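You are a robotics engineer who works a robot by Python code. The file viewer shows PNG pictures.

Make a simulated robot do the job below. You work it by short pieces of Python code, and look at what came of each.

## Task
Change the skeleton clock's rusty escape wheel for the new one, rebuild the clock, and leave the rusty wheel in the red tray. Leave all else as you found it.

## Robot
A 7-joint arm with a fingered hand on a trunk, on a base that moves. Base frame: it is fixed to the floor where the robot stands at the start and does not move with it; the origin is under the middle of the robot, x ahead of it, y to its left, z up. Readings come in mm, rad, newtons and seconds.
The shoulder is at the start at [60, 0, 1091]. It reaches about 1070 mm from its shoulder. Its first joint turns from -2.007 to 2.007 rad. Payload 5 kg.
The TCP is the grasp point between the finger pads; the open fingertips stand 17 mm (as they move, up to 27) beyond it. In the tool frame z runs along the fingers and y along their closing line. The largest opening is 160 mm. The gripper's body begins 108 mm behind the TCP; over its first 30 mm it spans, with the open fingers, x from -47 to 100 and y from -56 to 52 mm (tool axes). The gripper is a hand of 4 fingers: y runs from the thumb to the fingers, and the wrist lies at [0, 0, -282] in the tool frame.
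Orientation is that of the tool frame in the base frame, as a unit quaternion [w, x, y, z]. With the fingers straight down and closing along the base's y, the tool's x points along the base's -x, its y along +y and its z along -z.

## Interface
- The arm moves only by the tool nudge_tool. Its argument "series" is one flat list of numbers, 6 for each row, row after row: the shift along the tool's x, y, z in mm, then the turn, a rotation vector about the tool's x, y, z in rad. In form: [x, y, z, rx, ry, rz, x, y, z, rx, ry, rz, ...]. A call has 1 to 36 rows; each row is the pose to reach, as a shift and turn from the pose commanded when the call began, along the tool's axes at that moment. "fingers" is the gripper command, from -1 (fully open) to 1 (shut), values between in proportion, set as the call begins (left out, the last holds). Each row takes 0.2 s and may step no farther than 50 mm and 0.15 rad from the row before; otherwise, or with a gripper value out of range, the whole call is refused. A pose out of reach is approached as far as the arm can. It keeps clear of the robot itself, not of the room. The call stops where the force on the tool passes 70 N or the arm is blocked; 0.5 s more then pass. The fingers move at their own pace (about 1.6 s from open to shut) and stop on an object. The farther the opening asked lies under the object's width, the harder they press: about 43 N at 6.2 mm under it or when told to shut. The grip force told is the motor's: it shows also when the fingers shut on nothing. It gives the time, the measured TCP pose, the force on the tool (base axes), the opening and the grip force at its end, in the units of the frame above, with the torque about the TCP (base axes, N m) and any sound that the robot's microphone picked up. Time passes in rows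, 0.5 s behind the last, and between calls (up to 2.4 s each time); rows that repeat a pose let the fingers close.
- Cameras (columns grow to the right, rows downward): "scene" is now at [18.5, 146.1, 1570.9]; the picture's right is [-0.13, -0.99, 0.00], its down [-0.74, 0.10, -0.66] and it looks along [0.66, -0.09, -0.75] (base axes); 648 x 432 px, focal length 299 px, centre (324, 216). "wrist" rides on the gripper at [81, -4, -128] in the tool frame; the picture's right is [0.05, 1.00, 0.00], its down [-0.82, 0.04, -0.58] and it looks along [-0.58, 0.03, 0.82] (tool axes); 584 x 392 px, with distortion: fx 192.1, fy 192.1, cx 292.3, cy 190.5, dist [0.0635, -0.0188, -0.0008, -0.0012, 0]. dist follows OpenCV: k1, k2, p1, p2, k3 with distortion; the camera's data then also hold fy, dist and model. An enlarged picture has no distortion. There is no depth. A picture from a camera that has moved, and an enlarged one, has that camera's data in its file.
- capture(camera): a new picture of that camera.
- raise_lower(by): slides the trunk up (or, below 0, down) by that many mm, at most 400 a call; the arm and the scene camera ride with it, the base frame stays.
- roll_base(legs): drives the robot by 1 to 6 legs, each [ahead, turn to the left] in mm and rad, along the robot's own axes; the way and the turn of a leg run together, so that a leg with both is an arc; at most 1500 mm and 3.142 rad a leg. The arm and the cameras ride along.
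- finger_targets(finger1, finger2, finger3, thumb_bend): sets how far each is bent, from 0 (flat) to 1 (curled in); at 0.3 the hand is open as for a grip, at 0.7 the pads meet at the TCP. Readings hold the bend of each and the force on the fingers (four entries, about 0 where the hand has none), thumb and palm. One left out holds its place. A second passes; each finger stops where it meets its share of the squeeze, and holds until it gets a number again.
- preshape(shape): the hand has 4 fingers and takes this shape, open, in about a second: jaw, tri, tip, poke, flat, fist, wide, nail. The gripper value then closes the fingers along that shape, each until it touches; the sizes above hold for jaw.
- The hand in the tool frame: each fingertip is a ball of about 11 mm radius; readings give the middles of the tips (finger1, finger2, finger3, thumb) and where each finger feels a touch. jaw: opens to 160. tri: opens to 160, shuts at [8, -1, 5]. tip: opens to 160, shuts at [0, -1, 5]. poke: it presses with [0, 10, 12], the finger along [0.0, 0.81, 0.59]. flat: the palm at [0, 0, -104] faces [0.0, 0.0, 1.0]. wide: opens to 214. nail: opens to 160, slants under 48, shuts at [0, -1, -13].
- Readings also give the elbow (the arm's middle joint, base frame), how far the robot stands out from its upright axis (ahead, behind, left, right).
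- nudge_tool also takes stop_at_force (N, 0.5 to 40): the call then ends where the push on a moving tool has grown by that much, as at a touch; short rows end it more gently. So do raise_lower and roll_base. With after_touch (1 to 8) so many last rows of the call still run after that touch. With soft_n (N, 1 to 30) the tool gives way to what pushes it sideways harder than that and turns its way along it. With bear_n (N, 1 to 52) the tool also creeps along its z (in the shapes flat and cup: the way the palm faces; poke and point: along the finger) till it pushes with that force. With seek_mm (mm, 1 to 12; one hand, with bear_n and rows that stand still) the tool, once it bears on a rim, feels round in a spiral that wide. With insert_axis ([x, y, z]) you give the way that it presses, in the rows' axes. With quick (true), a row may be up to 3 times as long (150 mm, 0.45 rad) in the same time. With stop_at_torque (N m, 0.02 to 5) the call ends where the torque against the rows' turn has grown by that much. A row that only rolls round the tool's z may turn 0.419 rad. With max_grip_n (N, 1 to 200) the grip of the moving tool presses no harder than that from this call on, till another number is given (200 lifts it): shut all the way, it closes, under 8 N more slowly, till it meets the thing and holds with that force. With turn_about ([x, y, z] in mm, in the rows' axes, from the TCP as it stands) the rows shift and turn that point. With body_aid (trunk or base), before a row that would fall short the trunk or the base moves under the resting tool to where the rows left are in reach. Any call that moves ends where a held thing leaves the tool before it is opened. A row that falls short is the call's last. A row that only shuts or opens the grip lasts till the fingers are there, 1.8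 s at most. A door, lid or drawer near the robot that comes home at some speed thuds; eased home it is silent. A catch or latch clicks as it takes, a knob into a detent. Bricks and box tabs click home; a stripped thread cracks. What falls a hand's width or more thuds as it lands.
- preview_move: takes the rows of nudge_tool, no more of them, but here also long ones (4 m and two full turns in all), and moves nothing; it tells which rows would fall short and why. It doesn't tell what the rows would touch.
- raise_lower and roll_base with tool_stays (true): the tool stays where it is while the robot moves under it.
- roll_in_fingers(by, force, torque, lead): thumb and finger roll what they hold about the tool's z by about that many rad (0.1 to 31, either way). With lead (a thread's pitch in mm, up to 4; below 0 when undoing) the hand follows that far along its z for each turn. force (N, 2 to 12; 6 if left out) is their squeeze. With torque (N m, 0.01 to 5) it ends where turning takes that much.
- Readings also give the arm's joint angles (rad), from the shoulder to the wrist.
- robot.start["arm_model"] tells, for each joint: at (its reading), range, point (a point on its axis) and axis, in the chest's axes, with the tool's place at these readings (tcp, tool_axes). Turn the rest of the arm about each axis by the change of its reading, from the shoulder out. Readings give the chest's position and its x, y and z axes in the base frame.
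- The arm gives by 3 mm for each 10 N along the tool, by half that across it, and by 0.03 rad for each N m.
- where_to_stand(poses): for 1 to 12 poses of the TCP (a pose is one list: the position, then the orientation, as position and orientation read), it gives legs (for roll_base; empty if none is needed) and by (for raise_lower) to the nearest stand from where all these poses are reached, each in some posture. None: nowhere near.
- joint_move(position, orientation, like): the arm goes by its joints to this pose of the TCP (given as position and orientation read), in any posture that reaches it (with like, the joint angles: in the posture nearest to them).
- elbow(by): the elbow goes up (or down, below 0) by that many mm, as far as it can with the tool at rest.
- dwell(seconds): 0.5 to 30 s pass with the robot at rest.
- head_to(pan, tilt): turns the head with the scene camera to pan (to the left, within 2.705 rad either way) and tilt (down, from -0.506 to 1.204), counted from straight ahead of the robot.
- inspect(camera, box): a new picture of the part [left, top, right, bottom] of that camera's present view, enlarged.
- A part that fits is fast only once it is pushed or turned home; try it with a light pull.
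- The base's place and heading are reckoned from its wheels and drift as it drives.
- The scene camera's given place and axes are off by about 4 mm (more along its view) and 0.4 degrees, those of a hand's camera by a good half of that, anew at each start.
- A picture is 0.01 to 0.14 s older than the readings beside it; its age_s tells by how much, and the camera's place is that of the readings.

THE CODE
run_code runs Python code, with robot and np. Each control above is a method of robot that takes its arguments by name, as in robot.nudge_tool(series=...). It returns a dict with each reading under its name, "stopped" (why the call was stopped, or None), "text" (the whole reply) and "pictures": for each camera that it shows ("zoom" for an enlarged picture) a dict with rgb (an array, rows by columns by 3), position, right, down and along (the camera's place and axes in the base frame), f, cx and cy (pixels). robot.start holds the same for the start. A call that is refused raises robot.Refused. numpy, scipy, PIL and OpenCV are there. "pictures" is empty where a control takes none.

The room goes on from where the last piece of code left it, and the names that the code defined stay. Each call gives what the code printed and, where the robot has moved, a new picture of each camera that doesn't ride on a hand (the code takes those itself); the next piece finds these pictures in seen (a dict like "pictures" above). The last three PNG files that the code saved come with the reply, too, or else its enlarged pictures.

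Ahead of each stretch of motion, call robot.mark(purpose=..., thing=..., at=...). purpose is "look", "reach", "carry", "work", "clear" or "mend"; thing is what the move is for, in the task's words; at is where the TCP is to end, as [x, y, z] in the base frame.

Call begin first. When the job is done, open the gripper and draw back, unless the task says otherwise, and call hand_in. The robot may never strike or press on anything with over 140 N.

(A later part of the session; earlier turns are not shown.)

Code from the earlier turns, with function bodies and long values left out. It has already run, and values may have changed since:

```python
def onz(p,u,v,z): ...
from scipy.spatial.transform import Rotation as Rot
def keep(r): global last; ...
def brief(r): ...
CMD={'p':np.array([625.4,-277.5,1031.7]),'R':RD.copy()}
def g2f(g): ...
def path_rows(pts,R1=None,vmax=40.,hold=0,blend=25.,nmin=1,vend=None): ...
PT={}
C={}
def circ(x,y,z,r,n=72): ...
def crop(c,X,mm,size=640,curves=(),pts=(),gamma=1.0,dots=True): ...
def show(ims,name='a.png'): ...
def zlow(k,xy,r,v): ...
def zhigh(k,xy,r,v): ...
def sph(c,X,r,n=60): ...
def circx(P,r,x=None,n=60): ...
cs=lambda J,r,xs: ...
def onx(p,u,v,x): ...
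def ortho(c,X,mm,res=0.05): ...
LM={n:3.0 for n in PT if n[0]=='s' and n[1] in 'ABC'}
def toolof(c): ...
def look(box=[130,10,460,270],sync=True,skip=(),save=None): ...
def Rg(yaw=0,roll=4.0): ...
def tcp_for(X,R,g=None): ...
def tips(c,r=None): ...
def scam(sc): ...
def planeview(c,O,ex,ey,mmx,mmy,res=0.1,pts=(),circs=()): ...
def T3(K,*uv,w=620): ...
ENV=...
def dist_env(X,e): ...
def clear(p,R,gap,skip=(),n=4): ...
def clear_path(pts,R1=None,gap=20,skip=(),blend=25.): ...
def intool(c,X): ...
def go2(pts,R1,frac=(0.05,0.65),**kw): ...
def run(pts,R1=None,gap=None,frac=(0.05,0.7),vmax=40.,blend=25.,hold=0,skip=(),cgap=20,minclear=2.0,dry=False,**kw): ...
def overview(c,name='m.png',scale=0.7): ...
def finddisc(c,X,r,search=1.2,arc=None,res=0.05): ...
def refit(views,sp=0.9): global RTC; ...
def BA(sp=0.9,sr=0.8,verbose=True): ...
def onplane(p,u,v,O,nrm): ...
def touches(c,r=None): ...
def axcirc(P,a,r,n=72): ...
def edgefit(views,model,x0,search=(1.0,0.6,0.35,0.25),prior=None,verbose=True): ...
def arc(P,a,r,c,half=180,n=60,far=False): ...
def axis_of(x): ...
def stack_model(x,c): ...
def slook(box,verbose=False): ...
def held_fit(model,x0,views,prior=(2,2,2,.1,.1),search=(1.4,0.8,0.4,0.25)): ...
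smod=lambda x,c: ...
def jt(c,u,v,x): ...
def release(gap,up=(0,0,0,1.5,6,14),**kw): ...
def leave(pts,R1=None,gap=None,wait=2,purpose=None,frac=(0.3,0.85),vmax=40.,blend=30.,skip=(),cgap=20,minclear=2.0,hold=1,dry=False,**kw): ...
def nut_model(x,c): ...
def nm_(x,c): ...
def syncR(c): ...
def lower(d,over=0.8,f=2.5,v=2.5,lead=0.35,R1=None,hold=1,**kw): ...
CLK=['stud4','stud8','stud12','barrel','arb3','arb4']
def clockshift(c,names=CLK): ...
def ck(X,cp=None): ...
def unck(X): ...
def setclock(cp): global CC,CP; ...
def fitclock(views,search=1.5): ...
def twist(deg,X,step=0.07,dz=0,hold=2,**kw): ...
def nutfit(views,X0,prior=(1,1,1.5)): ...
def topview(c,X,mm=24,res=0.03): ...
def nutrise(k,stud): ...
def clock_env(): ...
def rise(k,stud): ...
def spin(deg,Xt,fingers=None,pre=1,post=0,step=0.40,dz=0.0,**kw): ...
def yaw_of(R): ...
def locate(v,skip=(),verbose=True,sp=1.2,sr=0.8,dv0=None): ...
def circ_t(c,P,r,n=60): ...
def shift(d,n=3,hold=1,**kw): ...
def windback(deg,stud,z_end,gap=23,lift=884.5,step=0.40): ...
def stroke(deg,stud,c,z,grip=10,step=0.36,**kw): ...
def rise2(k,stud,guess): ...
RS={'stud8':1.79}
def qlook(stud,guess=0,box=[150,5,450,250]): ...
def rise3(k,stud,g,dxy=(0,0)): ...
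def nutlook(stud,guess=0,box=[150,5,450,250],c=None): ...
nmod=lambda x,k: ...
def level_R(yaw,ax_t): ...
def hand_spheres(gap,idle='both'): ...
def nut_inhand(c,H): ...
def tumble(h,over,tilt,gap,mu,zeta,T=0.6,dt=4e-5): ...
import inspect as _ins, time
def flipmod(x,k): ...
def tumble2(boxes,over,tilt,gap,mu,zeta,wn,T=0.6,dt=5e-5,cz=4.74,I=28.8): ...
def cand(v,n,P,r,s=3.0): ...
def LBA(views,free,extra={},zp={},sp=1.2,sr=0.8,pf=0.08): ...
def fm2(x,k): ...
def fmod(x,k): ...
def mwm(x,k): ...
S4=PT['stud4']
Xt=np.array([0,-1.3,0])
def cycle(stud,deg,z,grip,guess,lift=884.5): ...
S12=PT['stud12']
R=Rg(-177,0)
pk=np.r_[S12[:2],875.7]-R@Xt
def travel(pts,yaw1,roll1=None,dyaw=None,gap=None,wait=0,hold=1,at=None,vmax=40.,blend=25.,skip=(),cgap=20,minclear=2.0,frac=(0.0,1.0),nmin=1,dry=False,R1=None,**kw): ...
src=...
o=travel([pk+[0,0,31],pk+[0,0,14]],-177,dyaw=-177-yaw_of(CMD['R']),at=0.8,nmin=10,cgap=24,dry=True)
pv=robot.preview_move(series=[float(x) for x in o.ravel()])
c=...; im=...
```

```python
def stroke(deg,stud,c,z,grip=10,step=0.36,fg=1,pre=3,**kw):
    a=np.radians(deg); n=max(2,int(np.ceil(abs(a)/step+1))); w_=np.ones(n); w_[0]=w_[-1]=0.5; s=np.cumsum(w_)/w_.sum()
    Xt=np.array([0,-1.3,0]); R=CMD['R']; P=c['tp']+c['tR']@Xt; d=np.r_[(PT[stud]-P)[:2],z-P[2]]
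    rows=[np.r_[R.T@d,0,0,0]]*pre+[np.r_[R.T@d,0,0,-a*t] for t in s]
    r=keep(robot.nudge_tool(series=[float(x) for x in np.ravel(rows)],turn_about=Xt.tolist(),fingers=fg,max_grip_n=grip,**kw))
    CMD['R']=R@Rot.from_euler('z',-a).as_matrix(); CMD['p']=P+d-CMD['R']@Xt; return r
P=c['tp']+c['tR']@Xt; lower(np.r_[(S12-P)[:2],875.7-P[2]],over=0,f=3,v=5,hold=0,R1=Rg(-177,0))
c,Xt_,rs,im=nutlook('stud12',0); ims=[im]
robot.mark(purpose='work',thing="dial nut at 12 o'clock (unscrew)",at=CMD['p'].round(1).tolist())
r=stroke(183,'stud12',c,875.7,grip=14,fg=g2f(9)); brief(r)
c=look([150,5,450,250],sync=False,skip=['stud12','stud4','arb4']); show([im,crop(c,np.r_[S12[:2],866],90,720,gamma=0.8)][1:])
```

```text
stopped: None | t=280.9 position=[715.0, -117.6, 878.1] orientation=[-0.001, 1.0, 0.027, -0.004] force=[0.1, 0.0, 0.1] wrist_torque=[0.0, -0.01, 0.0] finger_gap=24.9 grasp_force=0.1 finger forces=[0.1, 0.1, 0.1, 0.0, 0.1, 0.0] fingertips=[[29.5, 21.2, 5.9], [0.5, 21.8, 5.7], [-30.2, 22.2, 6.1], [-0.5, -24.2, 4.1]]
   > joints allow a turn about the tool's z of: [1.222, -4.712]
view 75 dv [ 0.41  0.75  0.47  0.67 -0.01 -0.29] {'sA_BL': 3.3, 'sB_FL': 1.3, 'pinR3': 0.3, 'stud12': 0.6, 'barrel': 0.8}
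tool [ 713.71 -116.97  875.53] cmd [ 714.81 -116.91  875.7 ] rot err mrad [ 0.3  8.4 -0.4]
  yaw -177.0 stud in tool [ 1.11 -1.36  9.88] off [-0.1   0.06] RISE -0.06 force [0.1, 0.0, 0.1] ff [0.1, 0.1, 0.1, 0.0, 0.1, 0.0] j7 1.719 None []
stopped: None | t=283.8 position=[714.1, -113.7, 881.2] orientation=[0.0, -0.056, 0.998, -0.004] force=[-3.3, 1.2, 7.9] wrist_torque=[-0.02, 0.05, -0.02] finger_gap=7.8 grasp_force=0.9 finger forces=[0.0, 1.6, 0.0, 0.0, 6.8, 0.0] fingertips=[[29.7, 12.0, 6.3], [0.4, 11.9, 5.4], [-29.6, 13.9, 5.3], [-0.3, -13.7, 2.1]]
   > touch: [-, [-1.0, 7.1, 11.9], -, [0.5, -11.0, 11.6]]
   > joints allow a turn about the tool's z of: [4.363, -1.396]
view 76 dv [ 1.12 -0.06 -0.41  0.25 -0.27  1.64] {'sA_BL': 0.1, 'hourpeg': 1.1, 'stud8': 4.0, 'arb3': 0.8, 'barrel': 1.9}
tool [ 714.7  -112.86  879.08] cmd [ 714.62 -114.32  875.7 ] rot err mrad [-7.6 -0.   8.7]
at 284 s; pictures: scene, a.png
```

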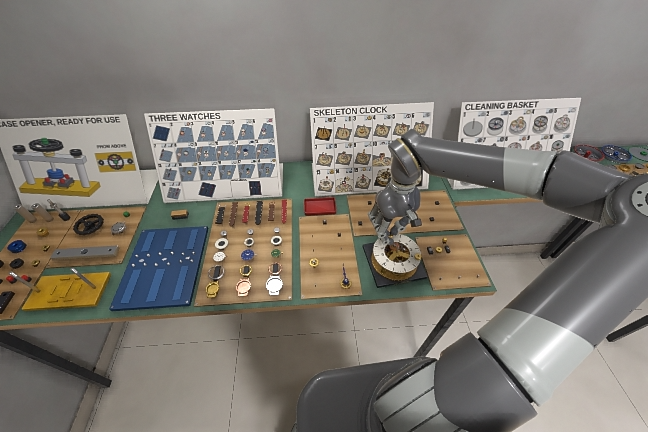

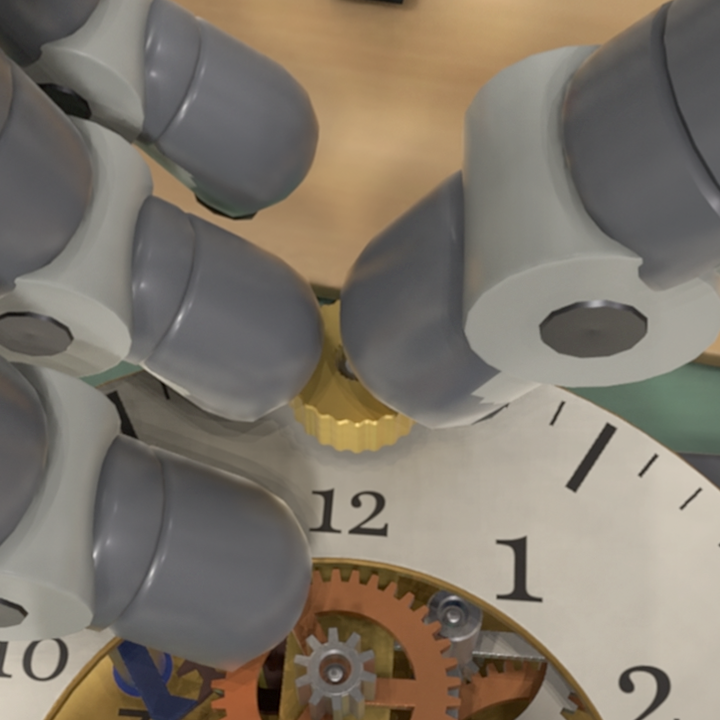

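```python
r=windback(-183,'stud12',875.6,lift=882); brief(r)
c,X_,rs,im=nutlook('stud12',0.3); RS['stud12']=rs
k=locate(c['v'],skip=CLK)
for n in ('stud12','barrel','stud8'):
    X,s_=finddisc(k,PT[n],LM[n],1.5); print(n,None if X is None else (X-PT[n]).round(2),round(s_,2))
show([im,crop(c,np.r_[S12[:2],866],60,360,gamma=0.8)])
```

```text
stopped: None | t=288.5 position=[715.5, -116.8, 878.8] orientation=[0.002, 1.0, 0.027, -0.004] force=[0.7, -0.1, 0.3] wrist_torque=[0.04, -0.03, 0.04] finger_gap=22.3 grasp_force=0.0 finger forces=[0.0, 0.0, 0.0, 0.1, 0.0, 0.1] fingertips=[[30.3, 21.1, 5.5], [0.3, 22.6, 6.2], [-29.9, 22.3, 5.9], [-0.1, -23.8, 4.4]]
   > joints allow a turn about the tool's z of: [1.222, -4.712]
view 77 dv [ 0.21  1.52 -0.07  0.04 -0.35 -2.  ] {'sA_BL': 2.8, 'sB_FL': 1.0, 'pinR3': 1.0, 'stud12': 0.3, 'barrel': 0.6}
tool [ 715.35 -115.82  876.55] cmd [ 714.83 -116.91  875.6 ] rot err mrad [-0.3  6.6  1.4]
  yaw -176.9 stud in tool [-0.53 -0.28 10.91] off [-0.02  0.04] RISE 0.3 force [0.7, -0.1, 0.3] ff [0.0, 0.0, 0.0, 0.1, 0.0, 0.1] j7 1.721 None []
view 77 dv [ 0.41  1.86 -0.53  0.07 -0.01 -0.34] {'sB_FL': 0.1, 'pinR3': 0.2}
stud12 [0.43 0.29 0.  ] 0.86
barrel [0.66 0.22 0.  ] 0.23
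stud8 [0.24 0.07 0.  ] 0.64
at 288 s; pictures: scene, a.png
```

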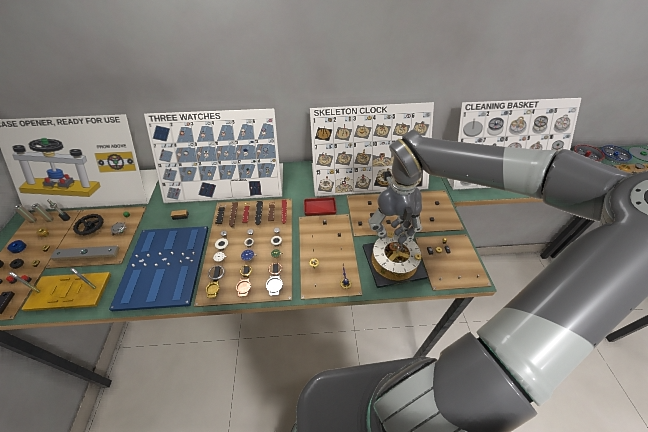

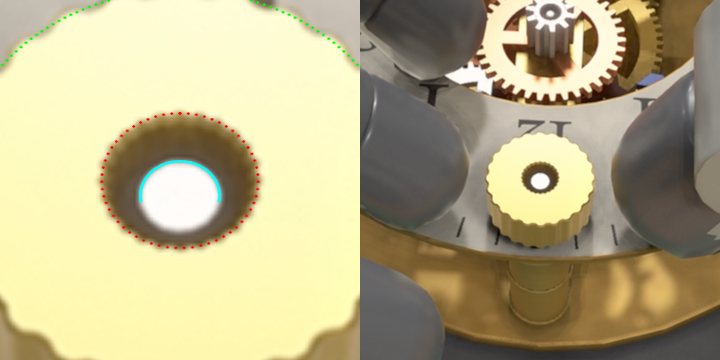

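```python
ims=[]
def endinfo(r): print('  end',r['position'],r['force'],r['wrist_torque'],r['finger_gap'],r['stopped'],[l for l in r['text'].split('\n') if 'heard' in l or 'touch' in l or 'short' in l])
def cycle(stud,deg,z,grip,guess,lift=884.5,fg=1,stop=None,**kw):
    r=windback(-deg,stud,z,lift=lift)
    assert r['stopped'] is None
    c,X_,rs,im=nutlook(stud,guess); RS[stud]=rs; ims.append(im)
    assert np.hypot(X_[0],X_[1]+1.3)<2.8 and abs(c['tp'][2]-z)<1.6
    if stop is not None and stop(rs): return None
    endinfo(stroke(deg,stud,c,z,grip=grip,fg=fg,**kw)); return c
endinfo(stroke(183,'stud12',c,875.6,grip=7,fg=g2f(10.5),pre=2))
for i in range(4): c=cycle('stud12',183,875.6,7,0.36,lift=882,fg=g2f(10.5),pre=2)
show(ims)
```

```text
end [714.4, -116.8, 877.3] [0.2, -1.4, 2.7] [-0.03, 0.01, -0.02] 11.6 None ['touch: [-, [-0.4, 9.0, 9.6], -, [-0.3, -7.8, 7.2]]']
view 78 dv [-1.08  1.35 -0.3   5.19  0.21 -0.92] {'sA_BL': 1.5, 'sB_FL': 0.5, 'stud12': 0.2, 'barrel': 1.0}
tool [ 713.56 -117.75  875.66] cmd [ 714.83 -116.91  875.6 ] rot err mrad [2.7 7.4 1.9]
  yaw -176.9 stud in tool [ 1.32 -2.05 10.01] off [-0.06  0.  ] RISE 0.65 force [-0.3, -0.2, -1.1] ff [0.0, 0.0, 0.0, 0.0, 0.0, 0.0] j7 1.716 None []
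  end [714.6, -117.4, 878.1] [-2.7, -1.6, 2.3] [-0.02, 0.02, 0.0] 11.7 None ['touch: [-, [0.6, 7.9, 6.9], -, [-0.5, -9.2, 8.2]]']
view 79 dv [ 0.16  1.29 -0.03  0.48 -0.27 -1.22] {'sA_BL': 2.6, 'sA_FL': 0.3, 'sB_FL': 0.6, 'pinR3': 0.4, 'stud12': 1.1}
tool [ 716.08 -116.83  875.26] cmd [ 714.83 -116.91  875.6 ] rot err mrad [-1.4  2.3  3.1]
  yaw -176.8 stud in tool [-1.26 -1.45  9.62] off [-0.03  0.14] RISE 1.03 force [-0.3, 0.4, 0.5] ff [0.0, 0.6, 0.1, 0.1, 0.0, 0.1] j7 1.719 None []
  end [714.4, -116.5, 878.2] [-0.5, -2.4, 1.7] [0.0, 0.04, -0.01] 11.9 None ['touch: [-, [1.0, 8.3, 7.5], -, [-0.9, -9.3, 6.9]]']
view 80 dv [-0.54  3.21  0.54  0.21 -0.02  0.08] {'sA_BL': 0.4, 'sB_FL': 0.9, 'pinR3': 0.9}
tool [ 714.76 -115.96  875.22] cmd [ 714.83 -116.91  875.6 ] rot err mrad [0.1 7.2 6.1]
  yaw -176.7 stud in tool [ 0.02 -0.89  9.57] off [-0.1   0.54] RISE 1.43 force [0.0, 0.5, -0.2] ff [0.0, 0.2, 0.0, 0.0, 0.0, 0.0] j7 1.709 None []
  end [715.1, -117.2, 878.0] [-1.3, -2.1, 0.1] [-0.02, -0.03, 0.03] 11.7 None ['touch: [-, [1.1, 8.3, 7.0], -, [-1.7, -8.2, 7.1]]']
view 81 dv [-0.37  2.18 -0.63 -0.26 -0.18 -1.07] {'sA_BL': 1.4, 'sB_FL': 0.7, 'pinR3': 0.5}
tool [ 714.58 -117.01  875.37] cmd [ 714.83 -116.91  875.6 ] rot err mrad [-0.7  1.4  5. ]
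  yaw -176.7 stud in tool [ 0.3  -1.73  9.73] off [0.01 0.34] RISE 1.88 force [0.7, -0.1, 0.6] ff [0.0, 0.1, 0.0, 0.0, 0.1, 0.0] j7 1.693 None []
  end [714.4, -115.6, 877.4] [-1.1, -2.2, 1.2] [-0.03, -0.01, 0.0] 15.9 None ['touch: [-, [0.7, 7.9, 7.0], -, [-0.8, -9.3, 7.2]]']
at 320 s; pictures: scene, a.png
```

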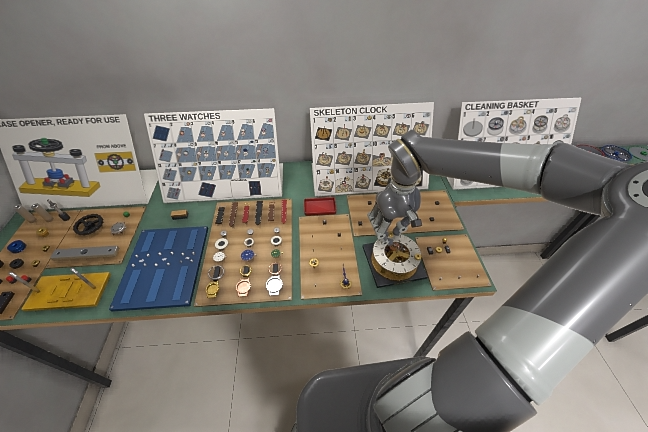

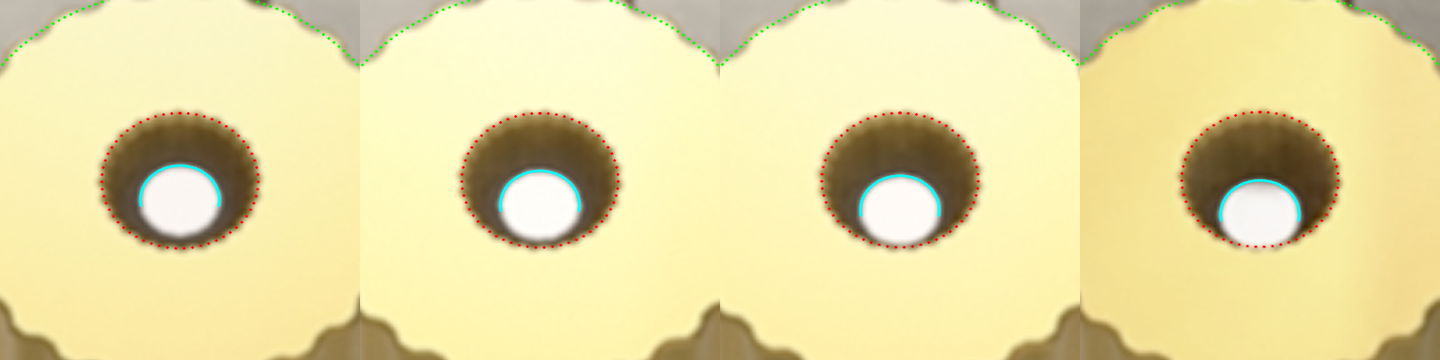

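```python
ims=[]
for i in range(4): c=cycle('stud12',183,875.8+0.1*i,7,0.36,lift=882.5,fg=g2f(11),pre=2,stop=lambda rs:rs>3.85)
show(ims)
```

```text
view 82 dv [ 0.45  1.95 -0.25  0.   -0.02 -2.33] {'sA_BL': 0.4, 'sB_FL': 0.3}
tool [ 714.76 -115.93  875.74] cmd [ 714.83 -116.91  875.8 ] rot err mrad [0.3 8.7 5.2]
  yaw -176.7 stud in tool [ 0.12 -0.89 10.09] off [-0.02  0.58] RISE 2.26 force [0.2, -1.2, 0.1] ff [0.0, 0.1, 0.0, 0.1, 0.1, 0.1] j7 1.531 None []
  end [714.1, -116.4, 877.7] [-1.0, -4.0, 1.2] [-0.01, 0.02, 0.0] 14.1 None ['touch: [-, [2.0, 9.1, 7.5], -, [-0.9, -8.7, 6.5]]']
view 83 dv [-0.42  1.06 -0.2   0.34  0.15 -0.66] {'sA_BL': 0.7, 'sB_FL': 0.4, 'barrel': 2.7}
tool [ 715.51 -116.16  875.68] cmd [ 714.83 -116.91  875.9 ] rot err mrad [-3.   3.2  5.4]
  yaw -176.7 stud in tool [-0.71 -1.   10.03] off [-0.05  0.38] RISE 2.68 force [0.7, -1.5, 0.0] ff [0.1, 0.0, 0.0, 0.1, 0.0, 0.0] j7 1.48 None []
  end [713.8, -115.2, 879.0] [3.6, -1.0, 0.7] [-0.04, -0.04, -0.01] 14.8 None ['touch: [-, [1.1, 8.4, 7.4], -, [-0.7, -9.4, 6.5]]']
view 84 dv [-1.26  2.49  0.83  0.4   0.25 -1.  ] {'sA_BL': 1.0, 'sB_FL': 0.6, 'barrel': 1.9}
tool [ 714.36 -116.49  877.21] cmd [ 714.83 -116.91  876.  ] rot err mrad [0.4 8.6 5.5]
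  yaw -176.7 stud in tool [ 0.43 -1.08 11.57] off [-0.13  0.23] RISE 3.1 force [-0.6, -0.8, -0.5] ff [0.0, 0.0, 0.0, 0.0, 0.0, 0.0] j7 1.475 None []
  end [715.6, -115.1, 877.6] [0.3, -2.1, 0.3] [-0.03, -0.01, 0.01] 14.1 None ['touch: [-, [-2.3, 10.1, 6.3], -, [0.9, -9.4, 5.8]]']
view 85 dv [ 0.4   0.91  0.75  0.51 -0.1  -1.38] {'sA_BL': 1.4, 'sA_FL': 0.3, 'sB_FL': 1.0, 'barrel': 1.4}
tool [ 714.98 -117.45  875.4 ] cmd [ 714.83 -116.91  876.1 ] rot err mrad [0.3 8.3 6.3]
  yaw -176.6 stud in tool [-0.21 -1.9   9.76] off [-0.19  0.04] RISE 2.92 force [0.2, 0.2, 0.8] ff [0.0, 0.0, 0.0, 0.0, 0.0, 0.0] j7 1.478 None []
  end [714.5, -115.8, 878.4] [-0.2, -0.7, -0.4] [-0.01, -0.01, -0.01] 13.8 None ['touch: [-, [-0.9, 8.5, 5.7], -, [0.8, -7.9, 4.0]]']
at 348 s; pictures: scene, a.png
```

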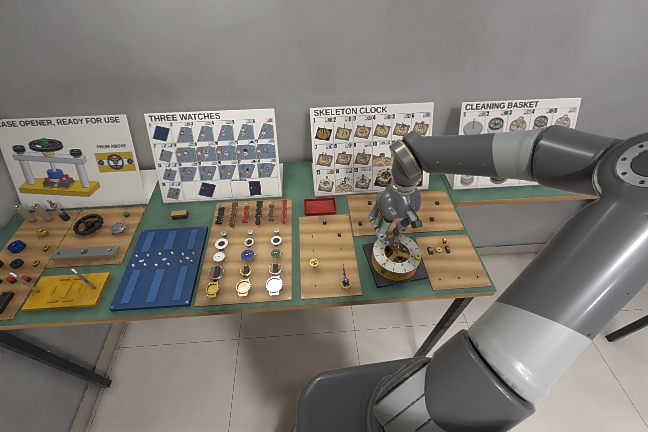

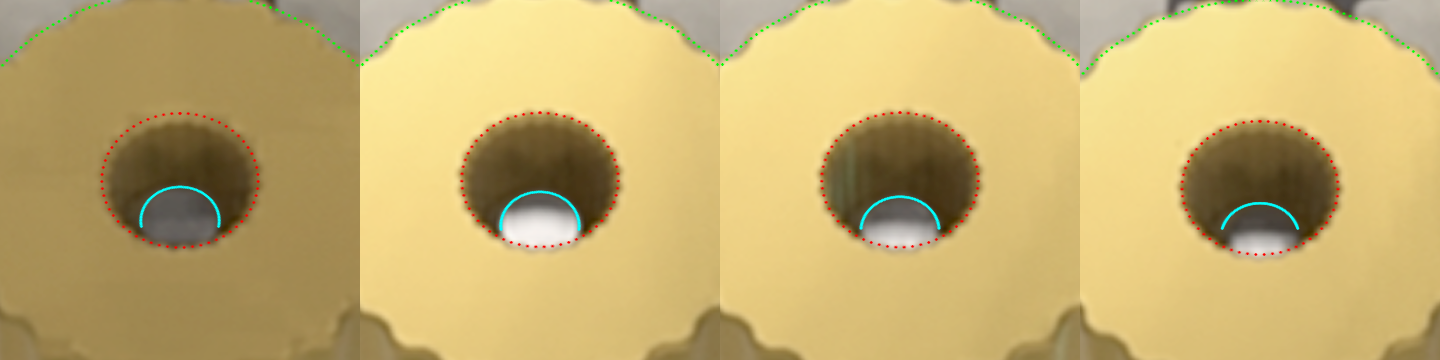

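```python
robot.mark(purpose='carry',thing="dial nut from 12 o'clock (to a spare pin)",at=[722.8,31.3,822.5])
rows=[np.r_[CMD['R'].T@np.array([0,0,z]),0,0,0] for z in (1,2.5,4.5,7,10,13,15)]
r=keep(robot.nudge_tool(series=[float(x) for x in np.ravel(rows)],stop_at_force=3.5)); CMD['p']=CMD['p']+[0,0,15]; brief(r)
c=look([150,5,450,250],skip=['stud12','stud4','arb4']); syncR(c)
HN=dict(top=np.array([0,-0.5,4.0]),ax=np.array([0,0,-1.]))
X0=c['tp']+c['tR']@HN['top']; X,_=finddisc(c,X0,3.04,2.5,res=0.06)
x=edgefit([c],nmod,np.r_[X,0,0],search=(0.8,0.6,0.4,0.25),prior=(2,2,2,.1,.1)); HN=dict(top=intool(c,x[:3]),ax=c['tR'].T@axis_of(x)); print(HN)
show([crop(c,x[:3]-[0,0,8],50,700,nmod(x,c),gamma=0.8)])
```

```text
stopped: None | t=350.2 position=[713.7, -115.7, 893.3] orientation=[-0.001, -0.055, 0.999, -0.002] force=[-0.2, 0.6, -0.5] wrist_torque=[-0.01, 0.01, 0.0] finger_gap=13.8 grasp_force=7.4 finger forces=[0.1, 4.1, 0.0, 0.1, 3.9, 0.1] fingertips=[[30.4, 13.6, 4.6], [-0.5, 16.9, 6.9], [-29.7, 15.3, 5.0], [-0.4, -19.1, 4.3]]
   > touch: [-, [-0.6, 8.1, 5.1], -, [0.8, -7.7, 4.5]]
   > joints allow a turn about the tool's z of: [6.283, -1.396]
view 86 dv [ 0.14 -0.19 -0.34 -0.03 -0.19 -0.59] {'sA_BL': 0.2, 'pinR3': 2.9, 'hourpeg': 1.1, 'stud8': 3.1, 'arb3': 1.1, 'barrel': 2.0}
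tool [ 713.82 -113.89  891.05] cmd [ 714.62 -114.32  891.1 ] rot err mrad [-3.6 -1.9  4.7]
edgefit [ 7.13918e+02 -1.13975e+02  8.84689e+02 -1.30000e-02  7.70000e-02] inliers 122 of 215
{'top': array([-0.07431299, -0.06928359,  6.36041362]), 'ax': array([ 0.00304771,  0.07423307, -0.99723626])}
at 350 s; pictures: scene, a.png
```

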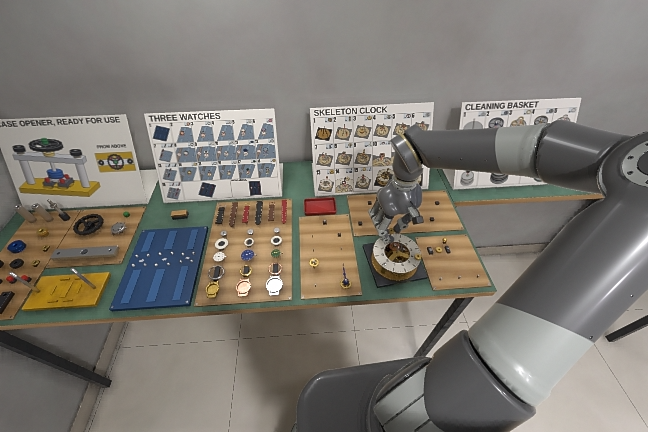

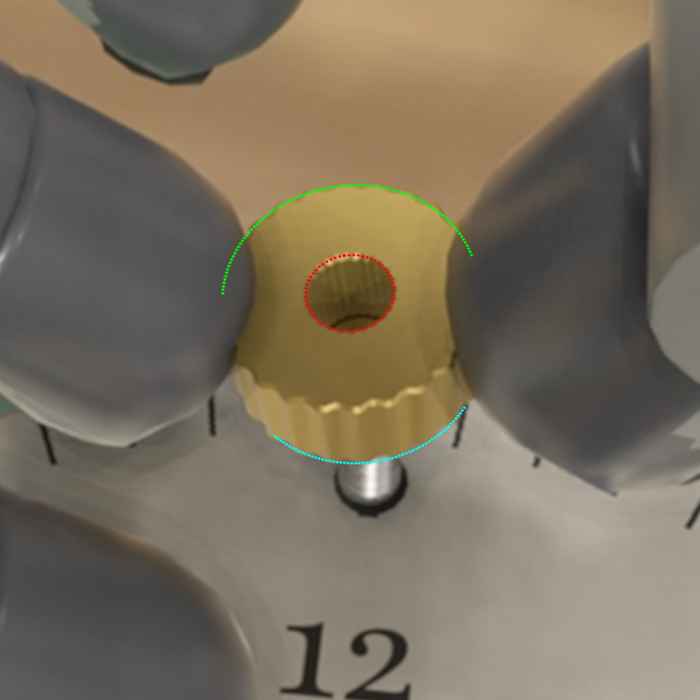

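```python
HN['top']=np.array([0,-0.4,5.6]); HN['bot']=HN['top']-11*HN['ax']; del ENV['nut12']; ENV['stud12']=('cyl',*S12[:2],2.3,802,865.7)
R=Rg(0,2.5); R2=PT['pinR2']; pk=tcp_for(R2+[0,0,4],R,HN['bot'])
travel([[718,-60,896],pk+[0,-4,40],pk],0,2.5,cgap=14,blend=40,vmax=42,hold=2,skip=('pinR2',))
def held_nut(c,H,sz=0.6):
    X0=c['tp']+c['tR']@H['top']; X,_=finddisc(c,X0,3.04,2.5,res=0.06); a=c['tR']@H['ax']
    md=lambda x,k:[arc(np.array(x[:3]),axis_of(x),3.04,k),arc(np.array(x[:3]),axis_of(x),8.8,k,45,far=True,n=60),arc(np.array(x[:3]),axis_of(x),8.8,k,45,n=60),arc(np.array(x[:3])-8*axis_of(x),axis_of(x),8.85,k,45)]
    x=edgefit([c],md,np.r_[X,a[:2]/a[2]],search=(0.8,0.6,0.4,0.25),prior=(1,1,sz,.1,.1)); H2=dict(top=intool(c,x[:3]),ax=c['tR'].T@axis_of(x)); H2['bot']=H2['top']-H2['ax']*11
    B=x[:3]-axis_of(x)*11; print('top in tool',H2['top'].round(2),'tilt',np.degrees(x[3:]).round(1),'bottom',B.round(2)); return B,H2,md(x,c)
c=look([110,0,470,270],skip=['pinR2']+CLK); syncR(c); B,HN,cu=held_nut(c,HN); print(R2)
show([crop(c,B,50,700,cu+[arc(R2-[0,0,12.1],[0,0,1],1.45,c)],gamma=0.8)])
```

```text
9 rows; turn -6 clearance [(('thumb', 'stud12'), 7.4), (('thumb', 'dial'), 16.2), (('finger', 'mw'), 16.7), (('finger', 'stud12'), 16.8)]
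stopped: None | t=352.0 position=[722.1, 28.1, 835.9] orientation=[-0.004, -0.003, 1.0, 0.021] force=[0.1, 1.3, 0.2] wrist_torque=[0.04, 0.02, 0.02] finger_gap=13.8 grasp_force=7.0 finger forces=[0.0, 4.1, 0.1, 0.1, 4.0, 0.0] fingertips=[[30.4, 13.6, 4.6], [-0.5, 16.9, 6.9], [-29.7, 15.3, 5.0], [-0.4, -19.1, 4.3]]
   > mean force: [0.21, -0.29, -0.21]
   > touch: [-, [-1.4, 7.2, 5.9], -, [0.8, -8.5, 3.7]]
   > joints allow a turn about the tool's z of: [6.283, -1.92]
view 87 dv [ 0.04  1.77  0.64  0.27  0.36 -0.47] {'sC_BR': 0.8, 'pinR3': 0.3, 'mwpin': 1.5}
tool [721.91  30.08 834.32] cmd [722.68  30.55 835.27] rot err mrad [-4.1  5.3  5. ]
edgefit [7.21582e+02 3.01740e+01 8.28786e+02 2.00000e-02 4.70000e-02] inliers 175 of 245
top in tool [ 0.29 -0.13  5.53] tilt [1.1 2.7] bottom [721.36  29.65 817.8 ]
[722.71530348  30.05905873 814.65882607]
at 352 s; pictures: scene, a.png
```

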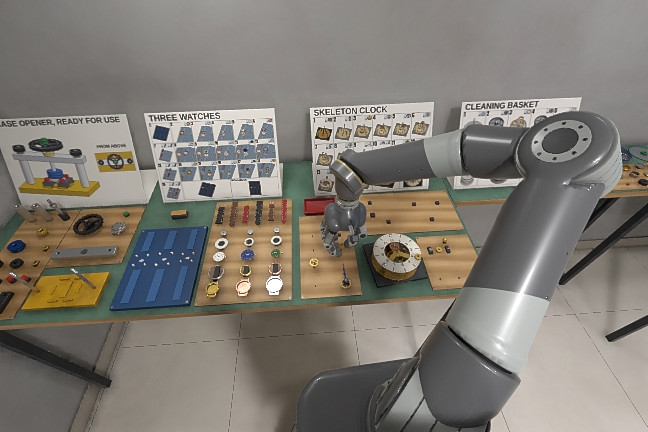

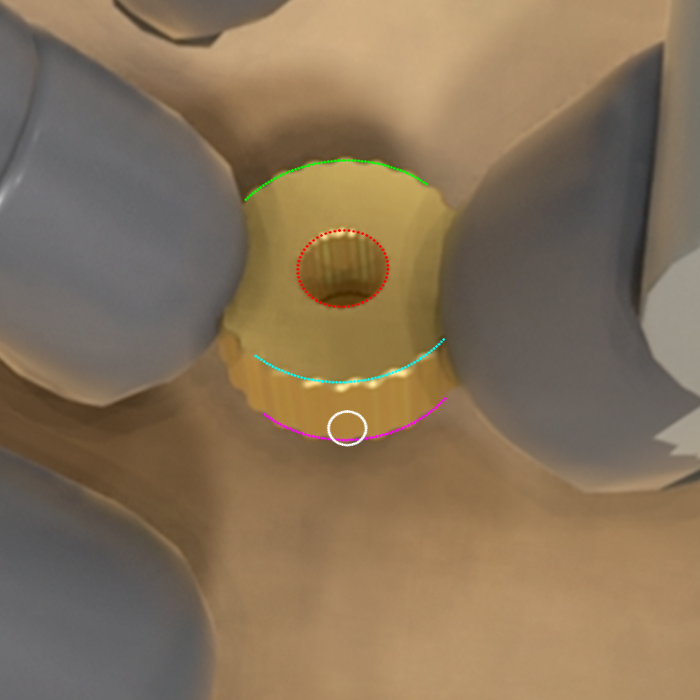

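```python
mid=B+0.4*11*(c['tR']@HN['ax']); r=lower(np.r_[(R2-mid)[:2],823.2-c['tp'][2]],over=0,f=2.0,v=2.5,lead=0.15)
c=look([190,20,440,250],skip=['pinR2']+CLK); B,HN,cu=held_nut(c,HN)
show([crop(c,B,50,700,cu+[arc(R2,[0,0,1],1.0,c)],gamma=0.8)])
```

```text
stopped: None | t=353.6 position=[723.0, 30.4, 825.8] orientation=[-0.003, -0.003, 1.0, 0.021] force=[0.3, -0.5, -0.4] wrist_torque=[0.03, 0.0, 0.01] finger_gap=13.8 grasp_force=7.6 finger forces=[0.0, 4.0, 0.0, 0.0, 4.0, 0.0] fingertips=[[30.4, 13.6, 4.6], [-0.5, 16.9, 6.9], [-29.7, 15.3, 5.0], [-0.4, -19.1, 4.3]]
   > touch: [-, [-1.4, 8.3, 6.1], -, [1.0, -7.8, 4.0]]
   > joints allow a turn about the tool's z of: [6.283, -1.92]
view 88 dv [ 0.88  0.46  0.89  0.03 -0.09  0.02] {'mwpin': 0.0}
tool [724.28  30.59 824.12] cmd [723.17  30.28 823.2 ] rot err mrad [ 2.4 -0.3  1.3]
edgefit [7.23784e+02 3.06690e+01 8.18770e+02 2.00000e-03 6.30000e-02] inliers 162 of 245
top in tool [ 0.47 -0.15  5.35] tilt [0.1 3.6] bottom [723.77  29.98 807.79]
at 354 s; pictures: scene, a.png
```

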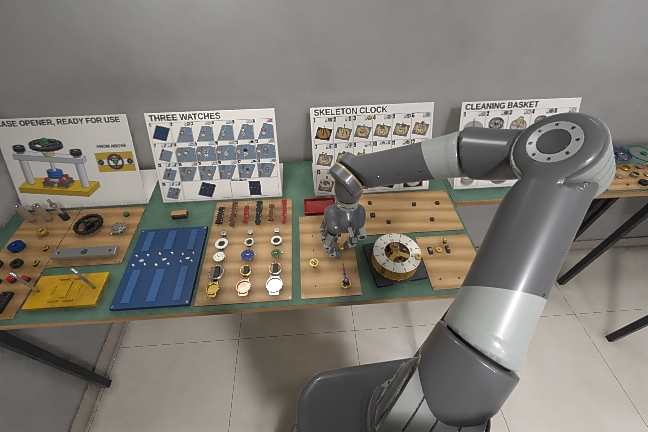

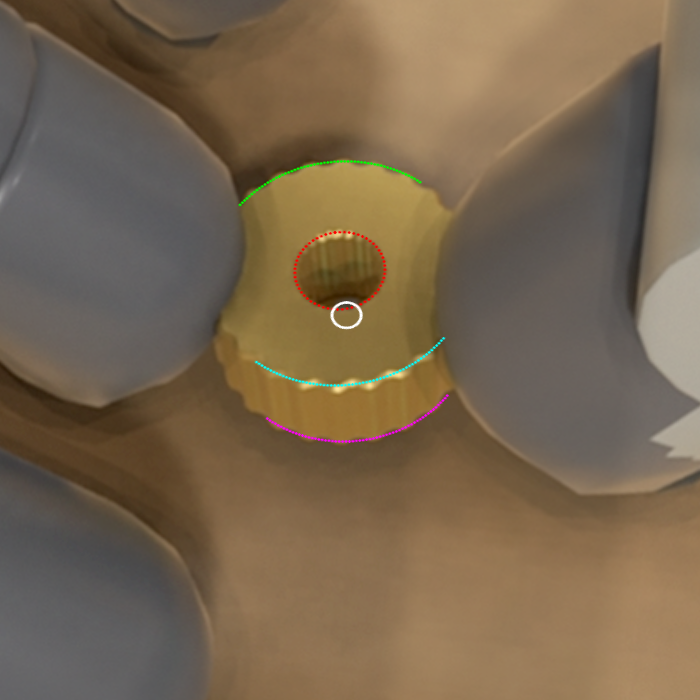

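```python
k=C[73]; ims=[crop(k,PT['pinN1']-[0,0,3],20,500,[arc(PT['pinN1'],[0,0,1],2.0,k),arc(PT['pinN1']-[0,0,10],[0,0,1],2.4,k,90)],gamma=0.8)]
print([onz(k,u*2,v*2,807).round(1) for u,v in ((284,268),(687,255))],[onz(C[74],u*2,v*2,807).round(1) for u,v in ((264,346),)])
R=Rg(-105,0); pk=np.r_[S4[:2],876.2]-R@Xt
robot.mark(purpose='reach',thing="loose dial nut at 4 o'clock",at=pk.round(1).tolist())
travel([CMD['p']+[0,0,45],[715,-20,905],[660,-130,912],pk+[0,0,26],pk+[0,0,10]],-105,gap=25,wait=2,cgap=25,blend=25,vmax=42,frac=(0.12,0.9),skip=('pinR2',),minclear=-0.5)
ENV['nutB']=('cyl',*R2[:2],10,802,814.6)
c=look([120,0,470,270],skip=['stud4','arb4','arb3','pinR2']); syncR(c)
X,_=finddisc(c,np.r_[S4[:2],870.5],3.04,3.0); x=edgefit([c],nmod,np.r_[X,0,0],prior=(1,1,0.5,.1,.1))
ims.append(crop(c,x[:3],40,500,nmod(x,c),gamma=0.8)); ims.append(crop(c,R2,40,500,gamma=0.8)); show(ims)
```

```text
[array([ 737.2, -188.4,  807. ]), array([ 590.8, -199.3,  807. ])] [array([725. , -38.4, 807. ])]
22 rows; turn -105 clearance [(('thumb', 'nut4'), 5.6), (('finger', 'nut4'), 6.2), (('finger', 'stack'), 9.3), (('thumb', 'dial'), 11.1)]
stopped: None | t=358.9 position=[624.2, -171.5, 888.1] orientation=[-0.001, 0.794, 0.608, -0.002] force=[0.8, 0.1, -0.3] wrist_torque=[0.02, 0.0, -0.02] finger_gap=23.9 grasp_force=0.0 finger forces=[0.0, 0.0, 0.0, 0.1, 0.1, 0.0] fingertips=[[30.6, 23.3, 6.1], [-0.4, 22.4, 6.5], [-30.5, 23.4, 6.5], [-0.1, -24.3, 3.6]]
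   > joints allow a turn about the tool's z of: [3.316, -3.316]
view 89 dv [-0.4   0.47 -0.55 -0.07  0.06 -0.48] {'sA_FR': 0.3, 'pinN1': 0.6, 'pinN2': 0.2, 'pinN3': 0.2, 'barrel': 0.1}
tool [ 625.7  -170.52  884.97] cmd [ 627.99 -169.65  886.2 ] rot err mrad [-0.4  5.6 -0.6]
edgefit [ 6.26274e+02 -1.69675e+02  8.68472e+02 -2.40000e-02 -1.00000e-03] inliers 137 of 215
at 359 s; pictures: scene, a.png
```

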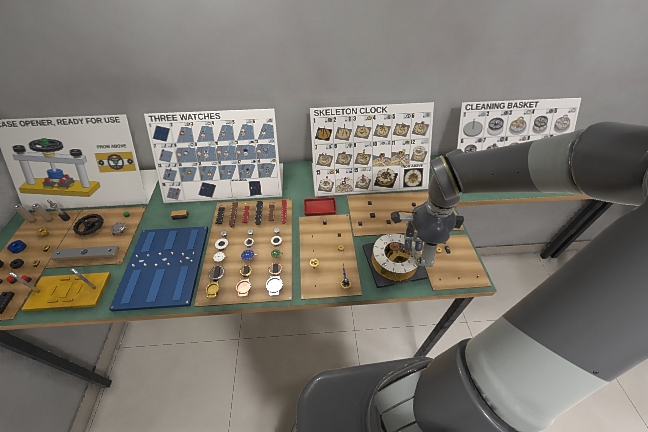

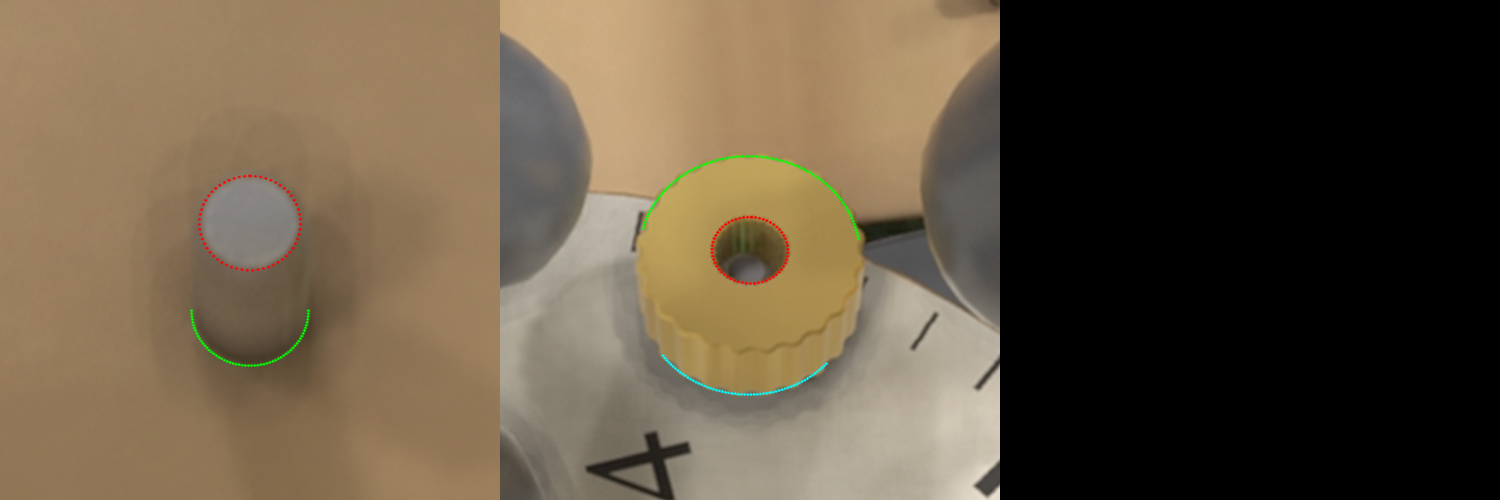

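```python
for g in (2.5,3.2,3.9):
    x,im=rise3(c,'stud4',g); print(g,x.round(2),(x[:2]-S4[:2]).round(2))
x,im=rise3(c,'stud4',3.2)
s=slook([290,190,420,300]); show([im,crop(s,R2,70,360,gamma=0.8)])
```

```text
2.5 [ 626.63 -169.26    2.68] [-0.1   0.05]
3.2 [ 626.63 -169.26    2.68] [-0.1   0.05]
3.9 [ 626.7  -169.38    2.65] [-0.04 -0.06]
at 359 s; pictures: a.png
```

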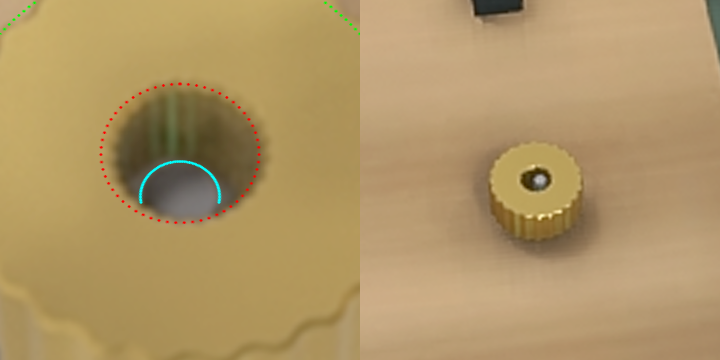

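```python
P=c['tp']+c['tR']@Xt; lower(np.r_[(S4-P)[:2],875.6-P[2]],over=0,f=3,v=5,hold=0,R1=Rg(-105,0))
c=look([150,5,450,250],skip=['stud4','arb4','arb3']); syncR(c)
X,_=finddisc(c,np.r_[S4[:2],869.2],3.04,2.0); P=c['tp']+c['tR']@Xt; d=np.r_[(X-P)[:2],875.5-P[2]]; print('centring',d.round(2))
robot.mark(purpose='carry',thing="dial nut from 4 o'clock (to its rest pin)",at=[579.6,-289.7,823.2])
rows=[np.r_[CMD['R'].T@d,0,0,0]]*3
keep(robot.nudge_tool(series=[float(x) for x in np.ravel(rows)],fingers=g2f(11),max_grip_n=7)); CMD['p']=CMD['p']+d; brief(last)
rows=[np.r_[CMD['R'].T@np.array([0,0,z]),0,0,0] for z in (1,2.5,4.5,7,10,13,15)]
r=keep(robot.nudge_tool(series=[float(x) for x in np.ravel(rows)],stop_at_force=3.5)); CMD['p']=CMD['p']+[0,0,15]; brief(r)
c=look([120,0,470,270],skip=['stud4','arb4','arb3']); syncR(c)
B,HN,cu=held_nut(c,dict(top=np.array([0,-0.8,6.0]),ax=np.array([0,0,-1.])),sz=1.0)
show([crop(c,B,50,700,cu,gamma=0.8)])
```

```text
stopped: None | t=360.1 position=[628.7, -170.5, 878.7] orientation=[-0.001, 0.794, 0.608, 0.004] force=[-0.4, -0.3, 0.0] wrist_torque=[0.01, 0.01, -0.02] finger_gap=23.9 grasp_force=0.0 finger forces=[0.0, 0.0, 0.0, 0.0, 0.0, 0.0] fingertips=[[30.6, 23.3, 6.1], [-0.4, 22.4, 6.5], [-30.5, 23.4, 6.5], [-0.1, -24.3, 3.6]]
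   > joints allow a turn about the tool's z of: [5.411, -3.316]
view 91 dv [ 0.15  0.72 -0.26  0.51 -0.13 -2.78] {'pinN1': 0.5, 'pinN2': 0.1, 'stud12': 0.2}
tool [ 628.94 -168.9   875.41] cmd [ 627.99 -169.65  875.59] rot err mrad [ 6.  -3.2 -2.5]
centring [-1.02 -0.51  0.1 ]
stopped: None | t=361.1 position=[628.0, -169.4, 878.7] orientation=[-0.002, 0.794, 0.608, 0.004] force=[-3.4, 1.9, -1.3] wrist_torque=[0.01, 0.02, 0.02] finger_gap=16.5 grasp_force=7.0 finger forces=[0.0, 1.2, 0.0, 0.0, 4.0, 0.0] fingertips=[[30.0, 16.5, 4.7], [0.5, 18.6, 5.7], [-30.3, 16.1, 5.5], [-0.1, -19.7, 3.0]]
   > mean force: [-1.78, 1.46, -0.08]
   > touch: [-, [-1.2, 9.2, 6.3], -, [0.9, -7.6, 4.0]]
   > joints allow a turn about the tool's z of: [5.411, -3.316]
stopped: None | t=362.9 position=[628.1, -170.9, 892.8] orientation=[-0.001, 0.793, 0.609, 0.004] force=[-1.7, 0.4, 0.4] wrist_torque=[-0.01, 0.0, -0.02] finger_gap=12.7 grasp_force=7.6 finger forces=[0.1, 3.8, 0.1, 0.0, 3.8, 0.0] fingertips=[[30.6, 14.2, 5.0], [-0.3, 19.1, 6.5], [-29.3, 13.3, 5.1], [0.9, -17.4, 2.7]]
   > touch: [-, [-1.1, 10.0, 6.8], -, [1.3, -7.2, 4.5]]
   > joints allow a turn about the tool's z of: [3.316, -3.316]
view 92 dv [-0.94  0.31  0.69  3.46 -0.12  0.1 ] {'sA_FR': 0.1, 'pinN2': 0.5, 'pinN3': 0.1, 'stud12': 0.3, 'barrel': 1.4}
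tool [ 628.18 -169.65  891.25] cmd [ 627.92 -169.41  890.5 ] rot err mrad [ 3.7 -1.4  2. ]
edgefit [ 6.29836e+02 -1.70748e+02  8.85507e+02  1.50000e-01 -5.10000e-02] inliers 154 of 245
top in tool [-0.69  1.87  5.74] tilt [ 8.6 -2.9] bottom [ 628.21 -170.19  874.64]
at 363 s; pictures: scene, a.png
```

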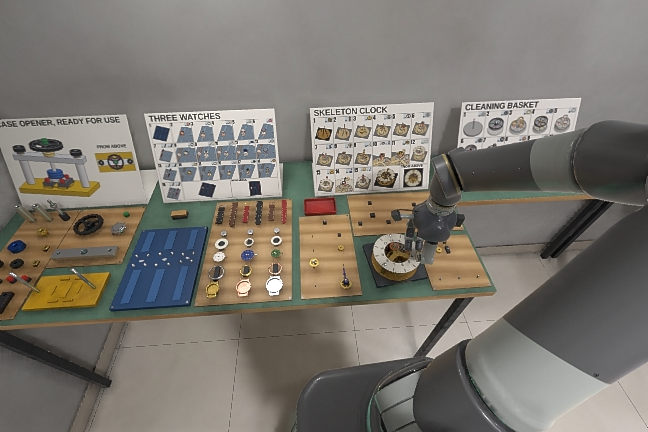

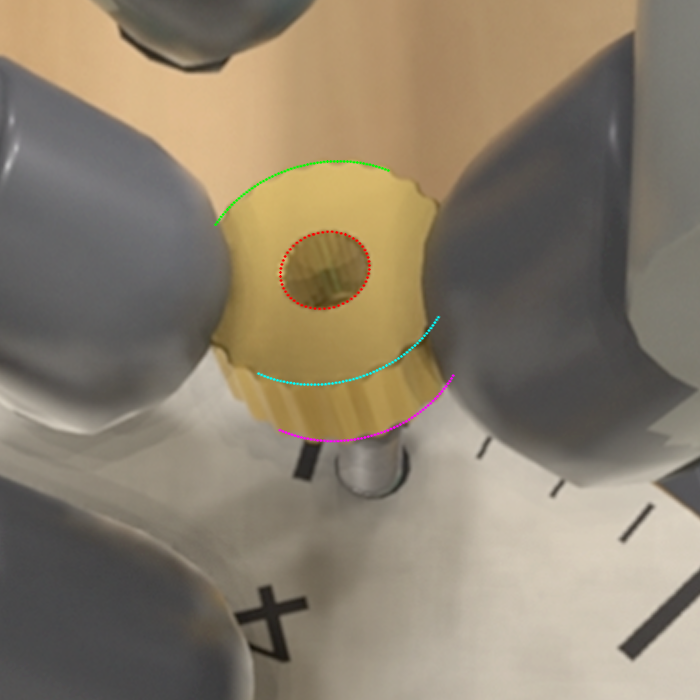

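```python
del ENV['nut4']; ENV['stud4']=('cyl',*S4[:2],2.3,802,865.7)
N1=PT['pinN1']; Rl=level_R(-105,HN['ax']); Rl=Rot.from_rotvec(Rot.from_matrix(Rl@Rg(-105,0).T).as_rotvec()*0.85).as_matrix()@Rg(-105,0)
pk=tcp_for(N1+[0,0,3.5],Rl,HN['bot'])
robot.mark(purpose='carry',thing="dial nut from 4 o'clock (to its rest pin)",at=(pk-[0,0,8]).round(1).tolist())
travel([[600,-210,894],pk+[0,0,35],pk],-105,R1=Rl,cgap=14,blend=25,vmax=36,hold=2,skip=('pinN1','base'))
c=look([110,0,470,290],skip=['pinN1']+CLK); syncR(c); B,HN,cu=held_nut(c,HN); print(N1)
show([crop(c,B,50,700,cu+[arc(N1-[0,0,10],[0,0,1],2.4,c)],gamma=0.8)])
```

```text
8 rows; turn 0 clearance [(('finger', 'stud4'), 9.8), (('thumb', 'stud4'), 14.7), (('finger', 'stack'), 16.0), (('thumb', 'dial'), 16.1)]
stopped: None | t=364.7 position=[580.5, -233.9, 833.7] orientation=[0.057, 0.794, 0.604, 0.039] force=[-0.8, -0.9, -0.9] wrist_torque=[0.02, -0.01, 0.03] finger_gap=12.6 grasp_force=6.8 finger forces=[0.1, 3.7, 0.0, 0.0, 3.9, 0.0] fingertips=[[30.6, 14.2, 5.0], [-0.3, 19.1, 6.5], [-29.3, 13.3, 5.1], [0.9, -17.4, 2.7]]
   > mean force: [0.11, 0.11, -0.39]
   > touch: [-, [-0.3, 9.2, 6.8], -, [1.6, -6.5, 5.4]]
   > joints allow a turn about the tool's z of: [5.061, -3.316]
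view 93 dv [-0.8   1.71 -0.19  0.08  0.24 -0.04] {'sA_BL': 0.4, 'sA_FL': 0.3, 'sA_FR': 0.1, 'pinN3': 0.1, 'hourpeg': 1.3}
tool [ 579.36 -233.05  832.63] cmd [ 579.6  -233.07  832.51] rot err mrad [-8.5  0.4 -6.7]
edgefit [ 5.81660e+02 -2.34553e+02  8.27004e+02  7.00000e-02  1.90000e-02] inliers 119 of 245
top in tool [-0.79  1.83  5.94] tilt [4.  1.1] bottom [ 580.9  -234.76  816.03]
[ 581.70512199 -234.35251683  812.57882474]
at 365 s; pictures: scene, a.png
```

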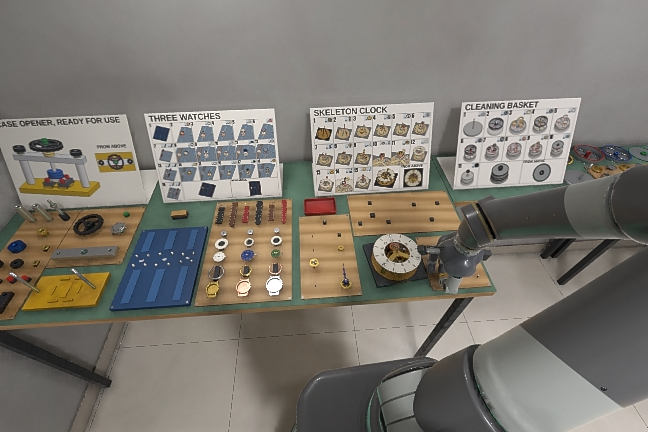

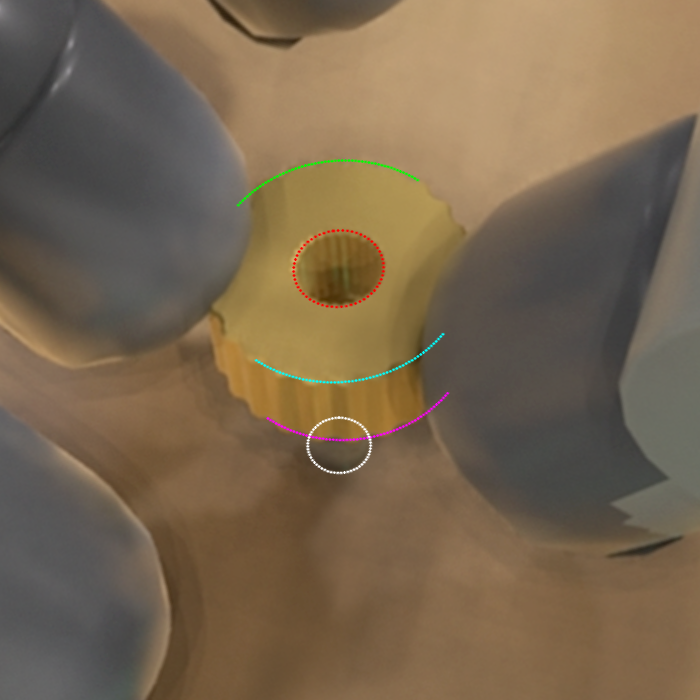

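```python
mid=B+0.15*11*(c['tR']@HN['ax']); r=lower(np.r_[(N1-mid)[:2],824.3-c['tp'][2]],over=0,f=2.0,v=2.0,lead=0.15)
c=look([110,0,470,290],skip=['pinN1']+CLK); B,HN,cu=held_nut(c,HN)
show([crop(c,B,50,700,cu+[arc(N1-[0,0,10],[0,0,1],2.4,c)],gamma=0.8)])
```

```text
stopped: None | t=366.3 position=[579.2, -233.2, 826.2] orientation=[0.056, 0.794, 0.605, 0.038] force=[-0.2, -0.2, -1.4] wrist_torque=[-0.01, -0.04, -0.04] finger_gap=12.7 grasp_force=7.1 finger forces=[0.1, 4.3, 0.1, 0.0, 4.3, 0.1] fingertips=[[30.6, 14.2, 5.0], [0.2, 18.3, 5.9], [-29.3, 13.3, 5.1], [0.9, -17.4, 2.7]]
   > touch: [-, [-0.8, 9.5, 7.3], -, [0.9, -7.3, 4.7]]
   > joints allow a turn about the tool's z of: [4.887, -3.316]
view 94 dv [-0.26  2.1  -0.64  0.16 -0.26 -1.33] {'sA_FL': 0.3, 'sA_FR': 0.3, 'pinN2': 0.4, 'pinN3': 0.1, 'hourpeg': 0.3}
tool [ 579.79 -232.78  824.56] cmd [ 580.05 -232.68  824.3 ] rot err mrad [1.4 0.2 0.3]
edgefit [ 5.81961e+02 -2.34330e+02  8.18752e+02  5.20000e-02  2.20000e-02] inliers 134 of 245
top in tool [-0.88  1.69  6.1 ] tilt [3.  1.3] bottom [ 581.39 -234.57  807.77]
at 366 s; pictures: scene, a.png
```

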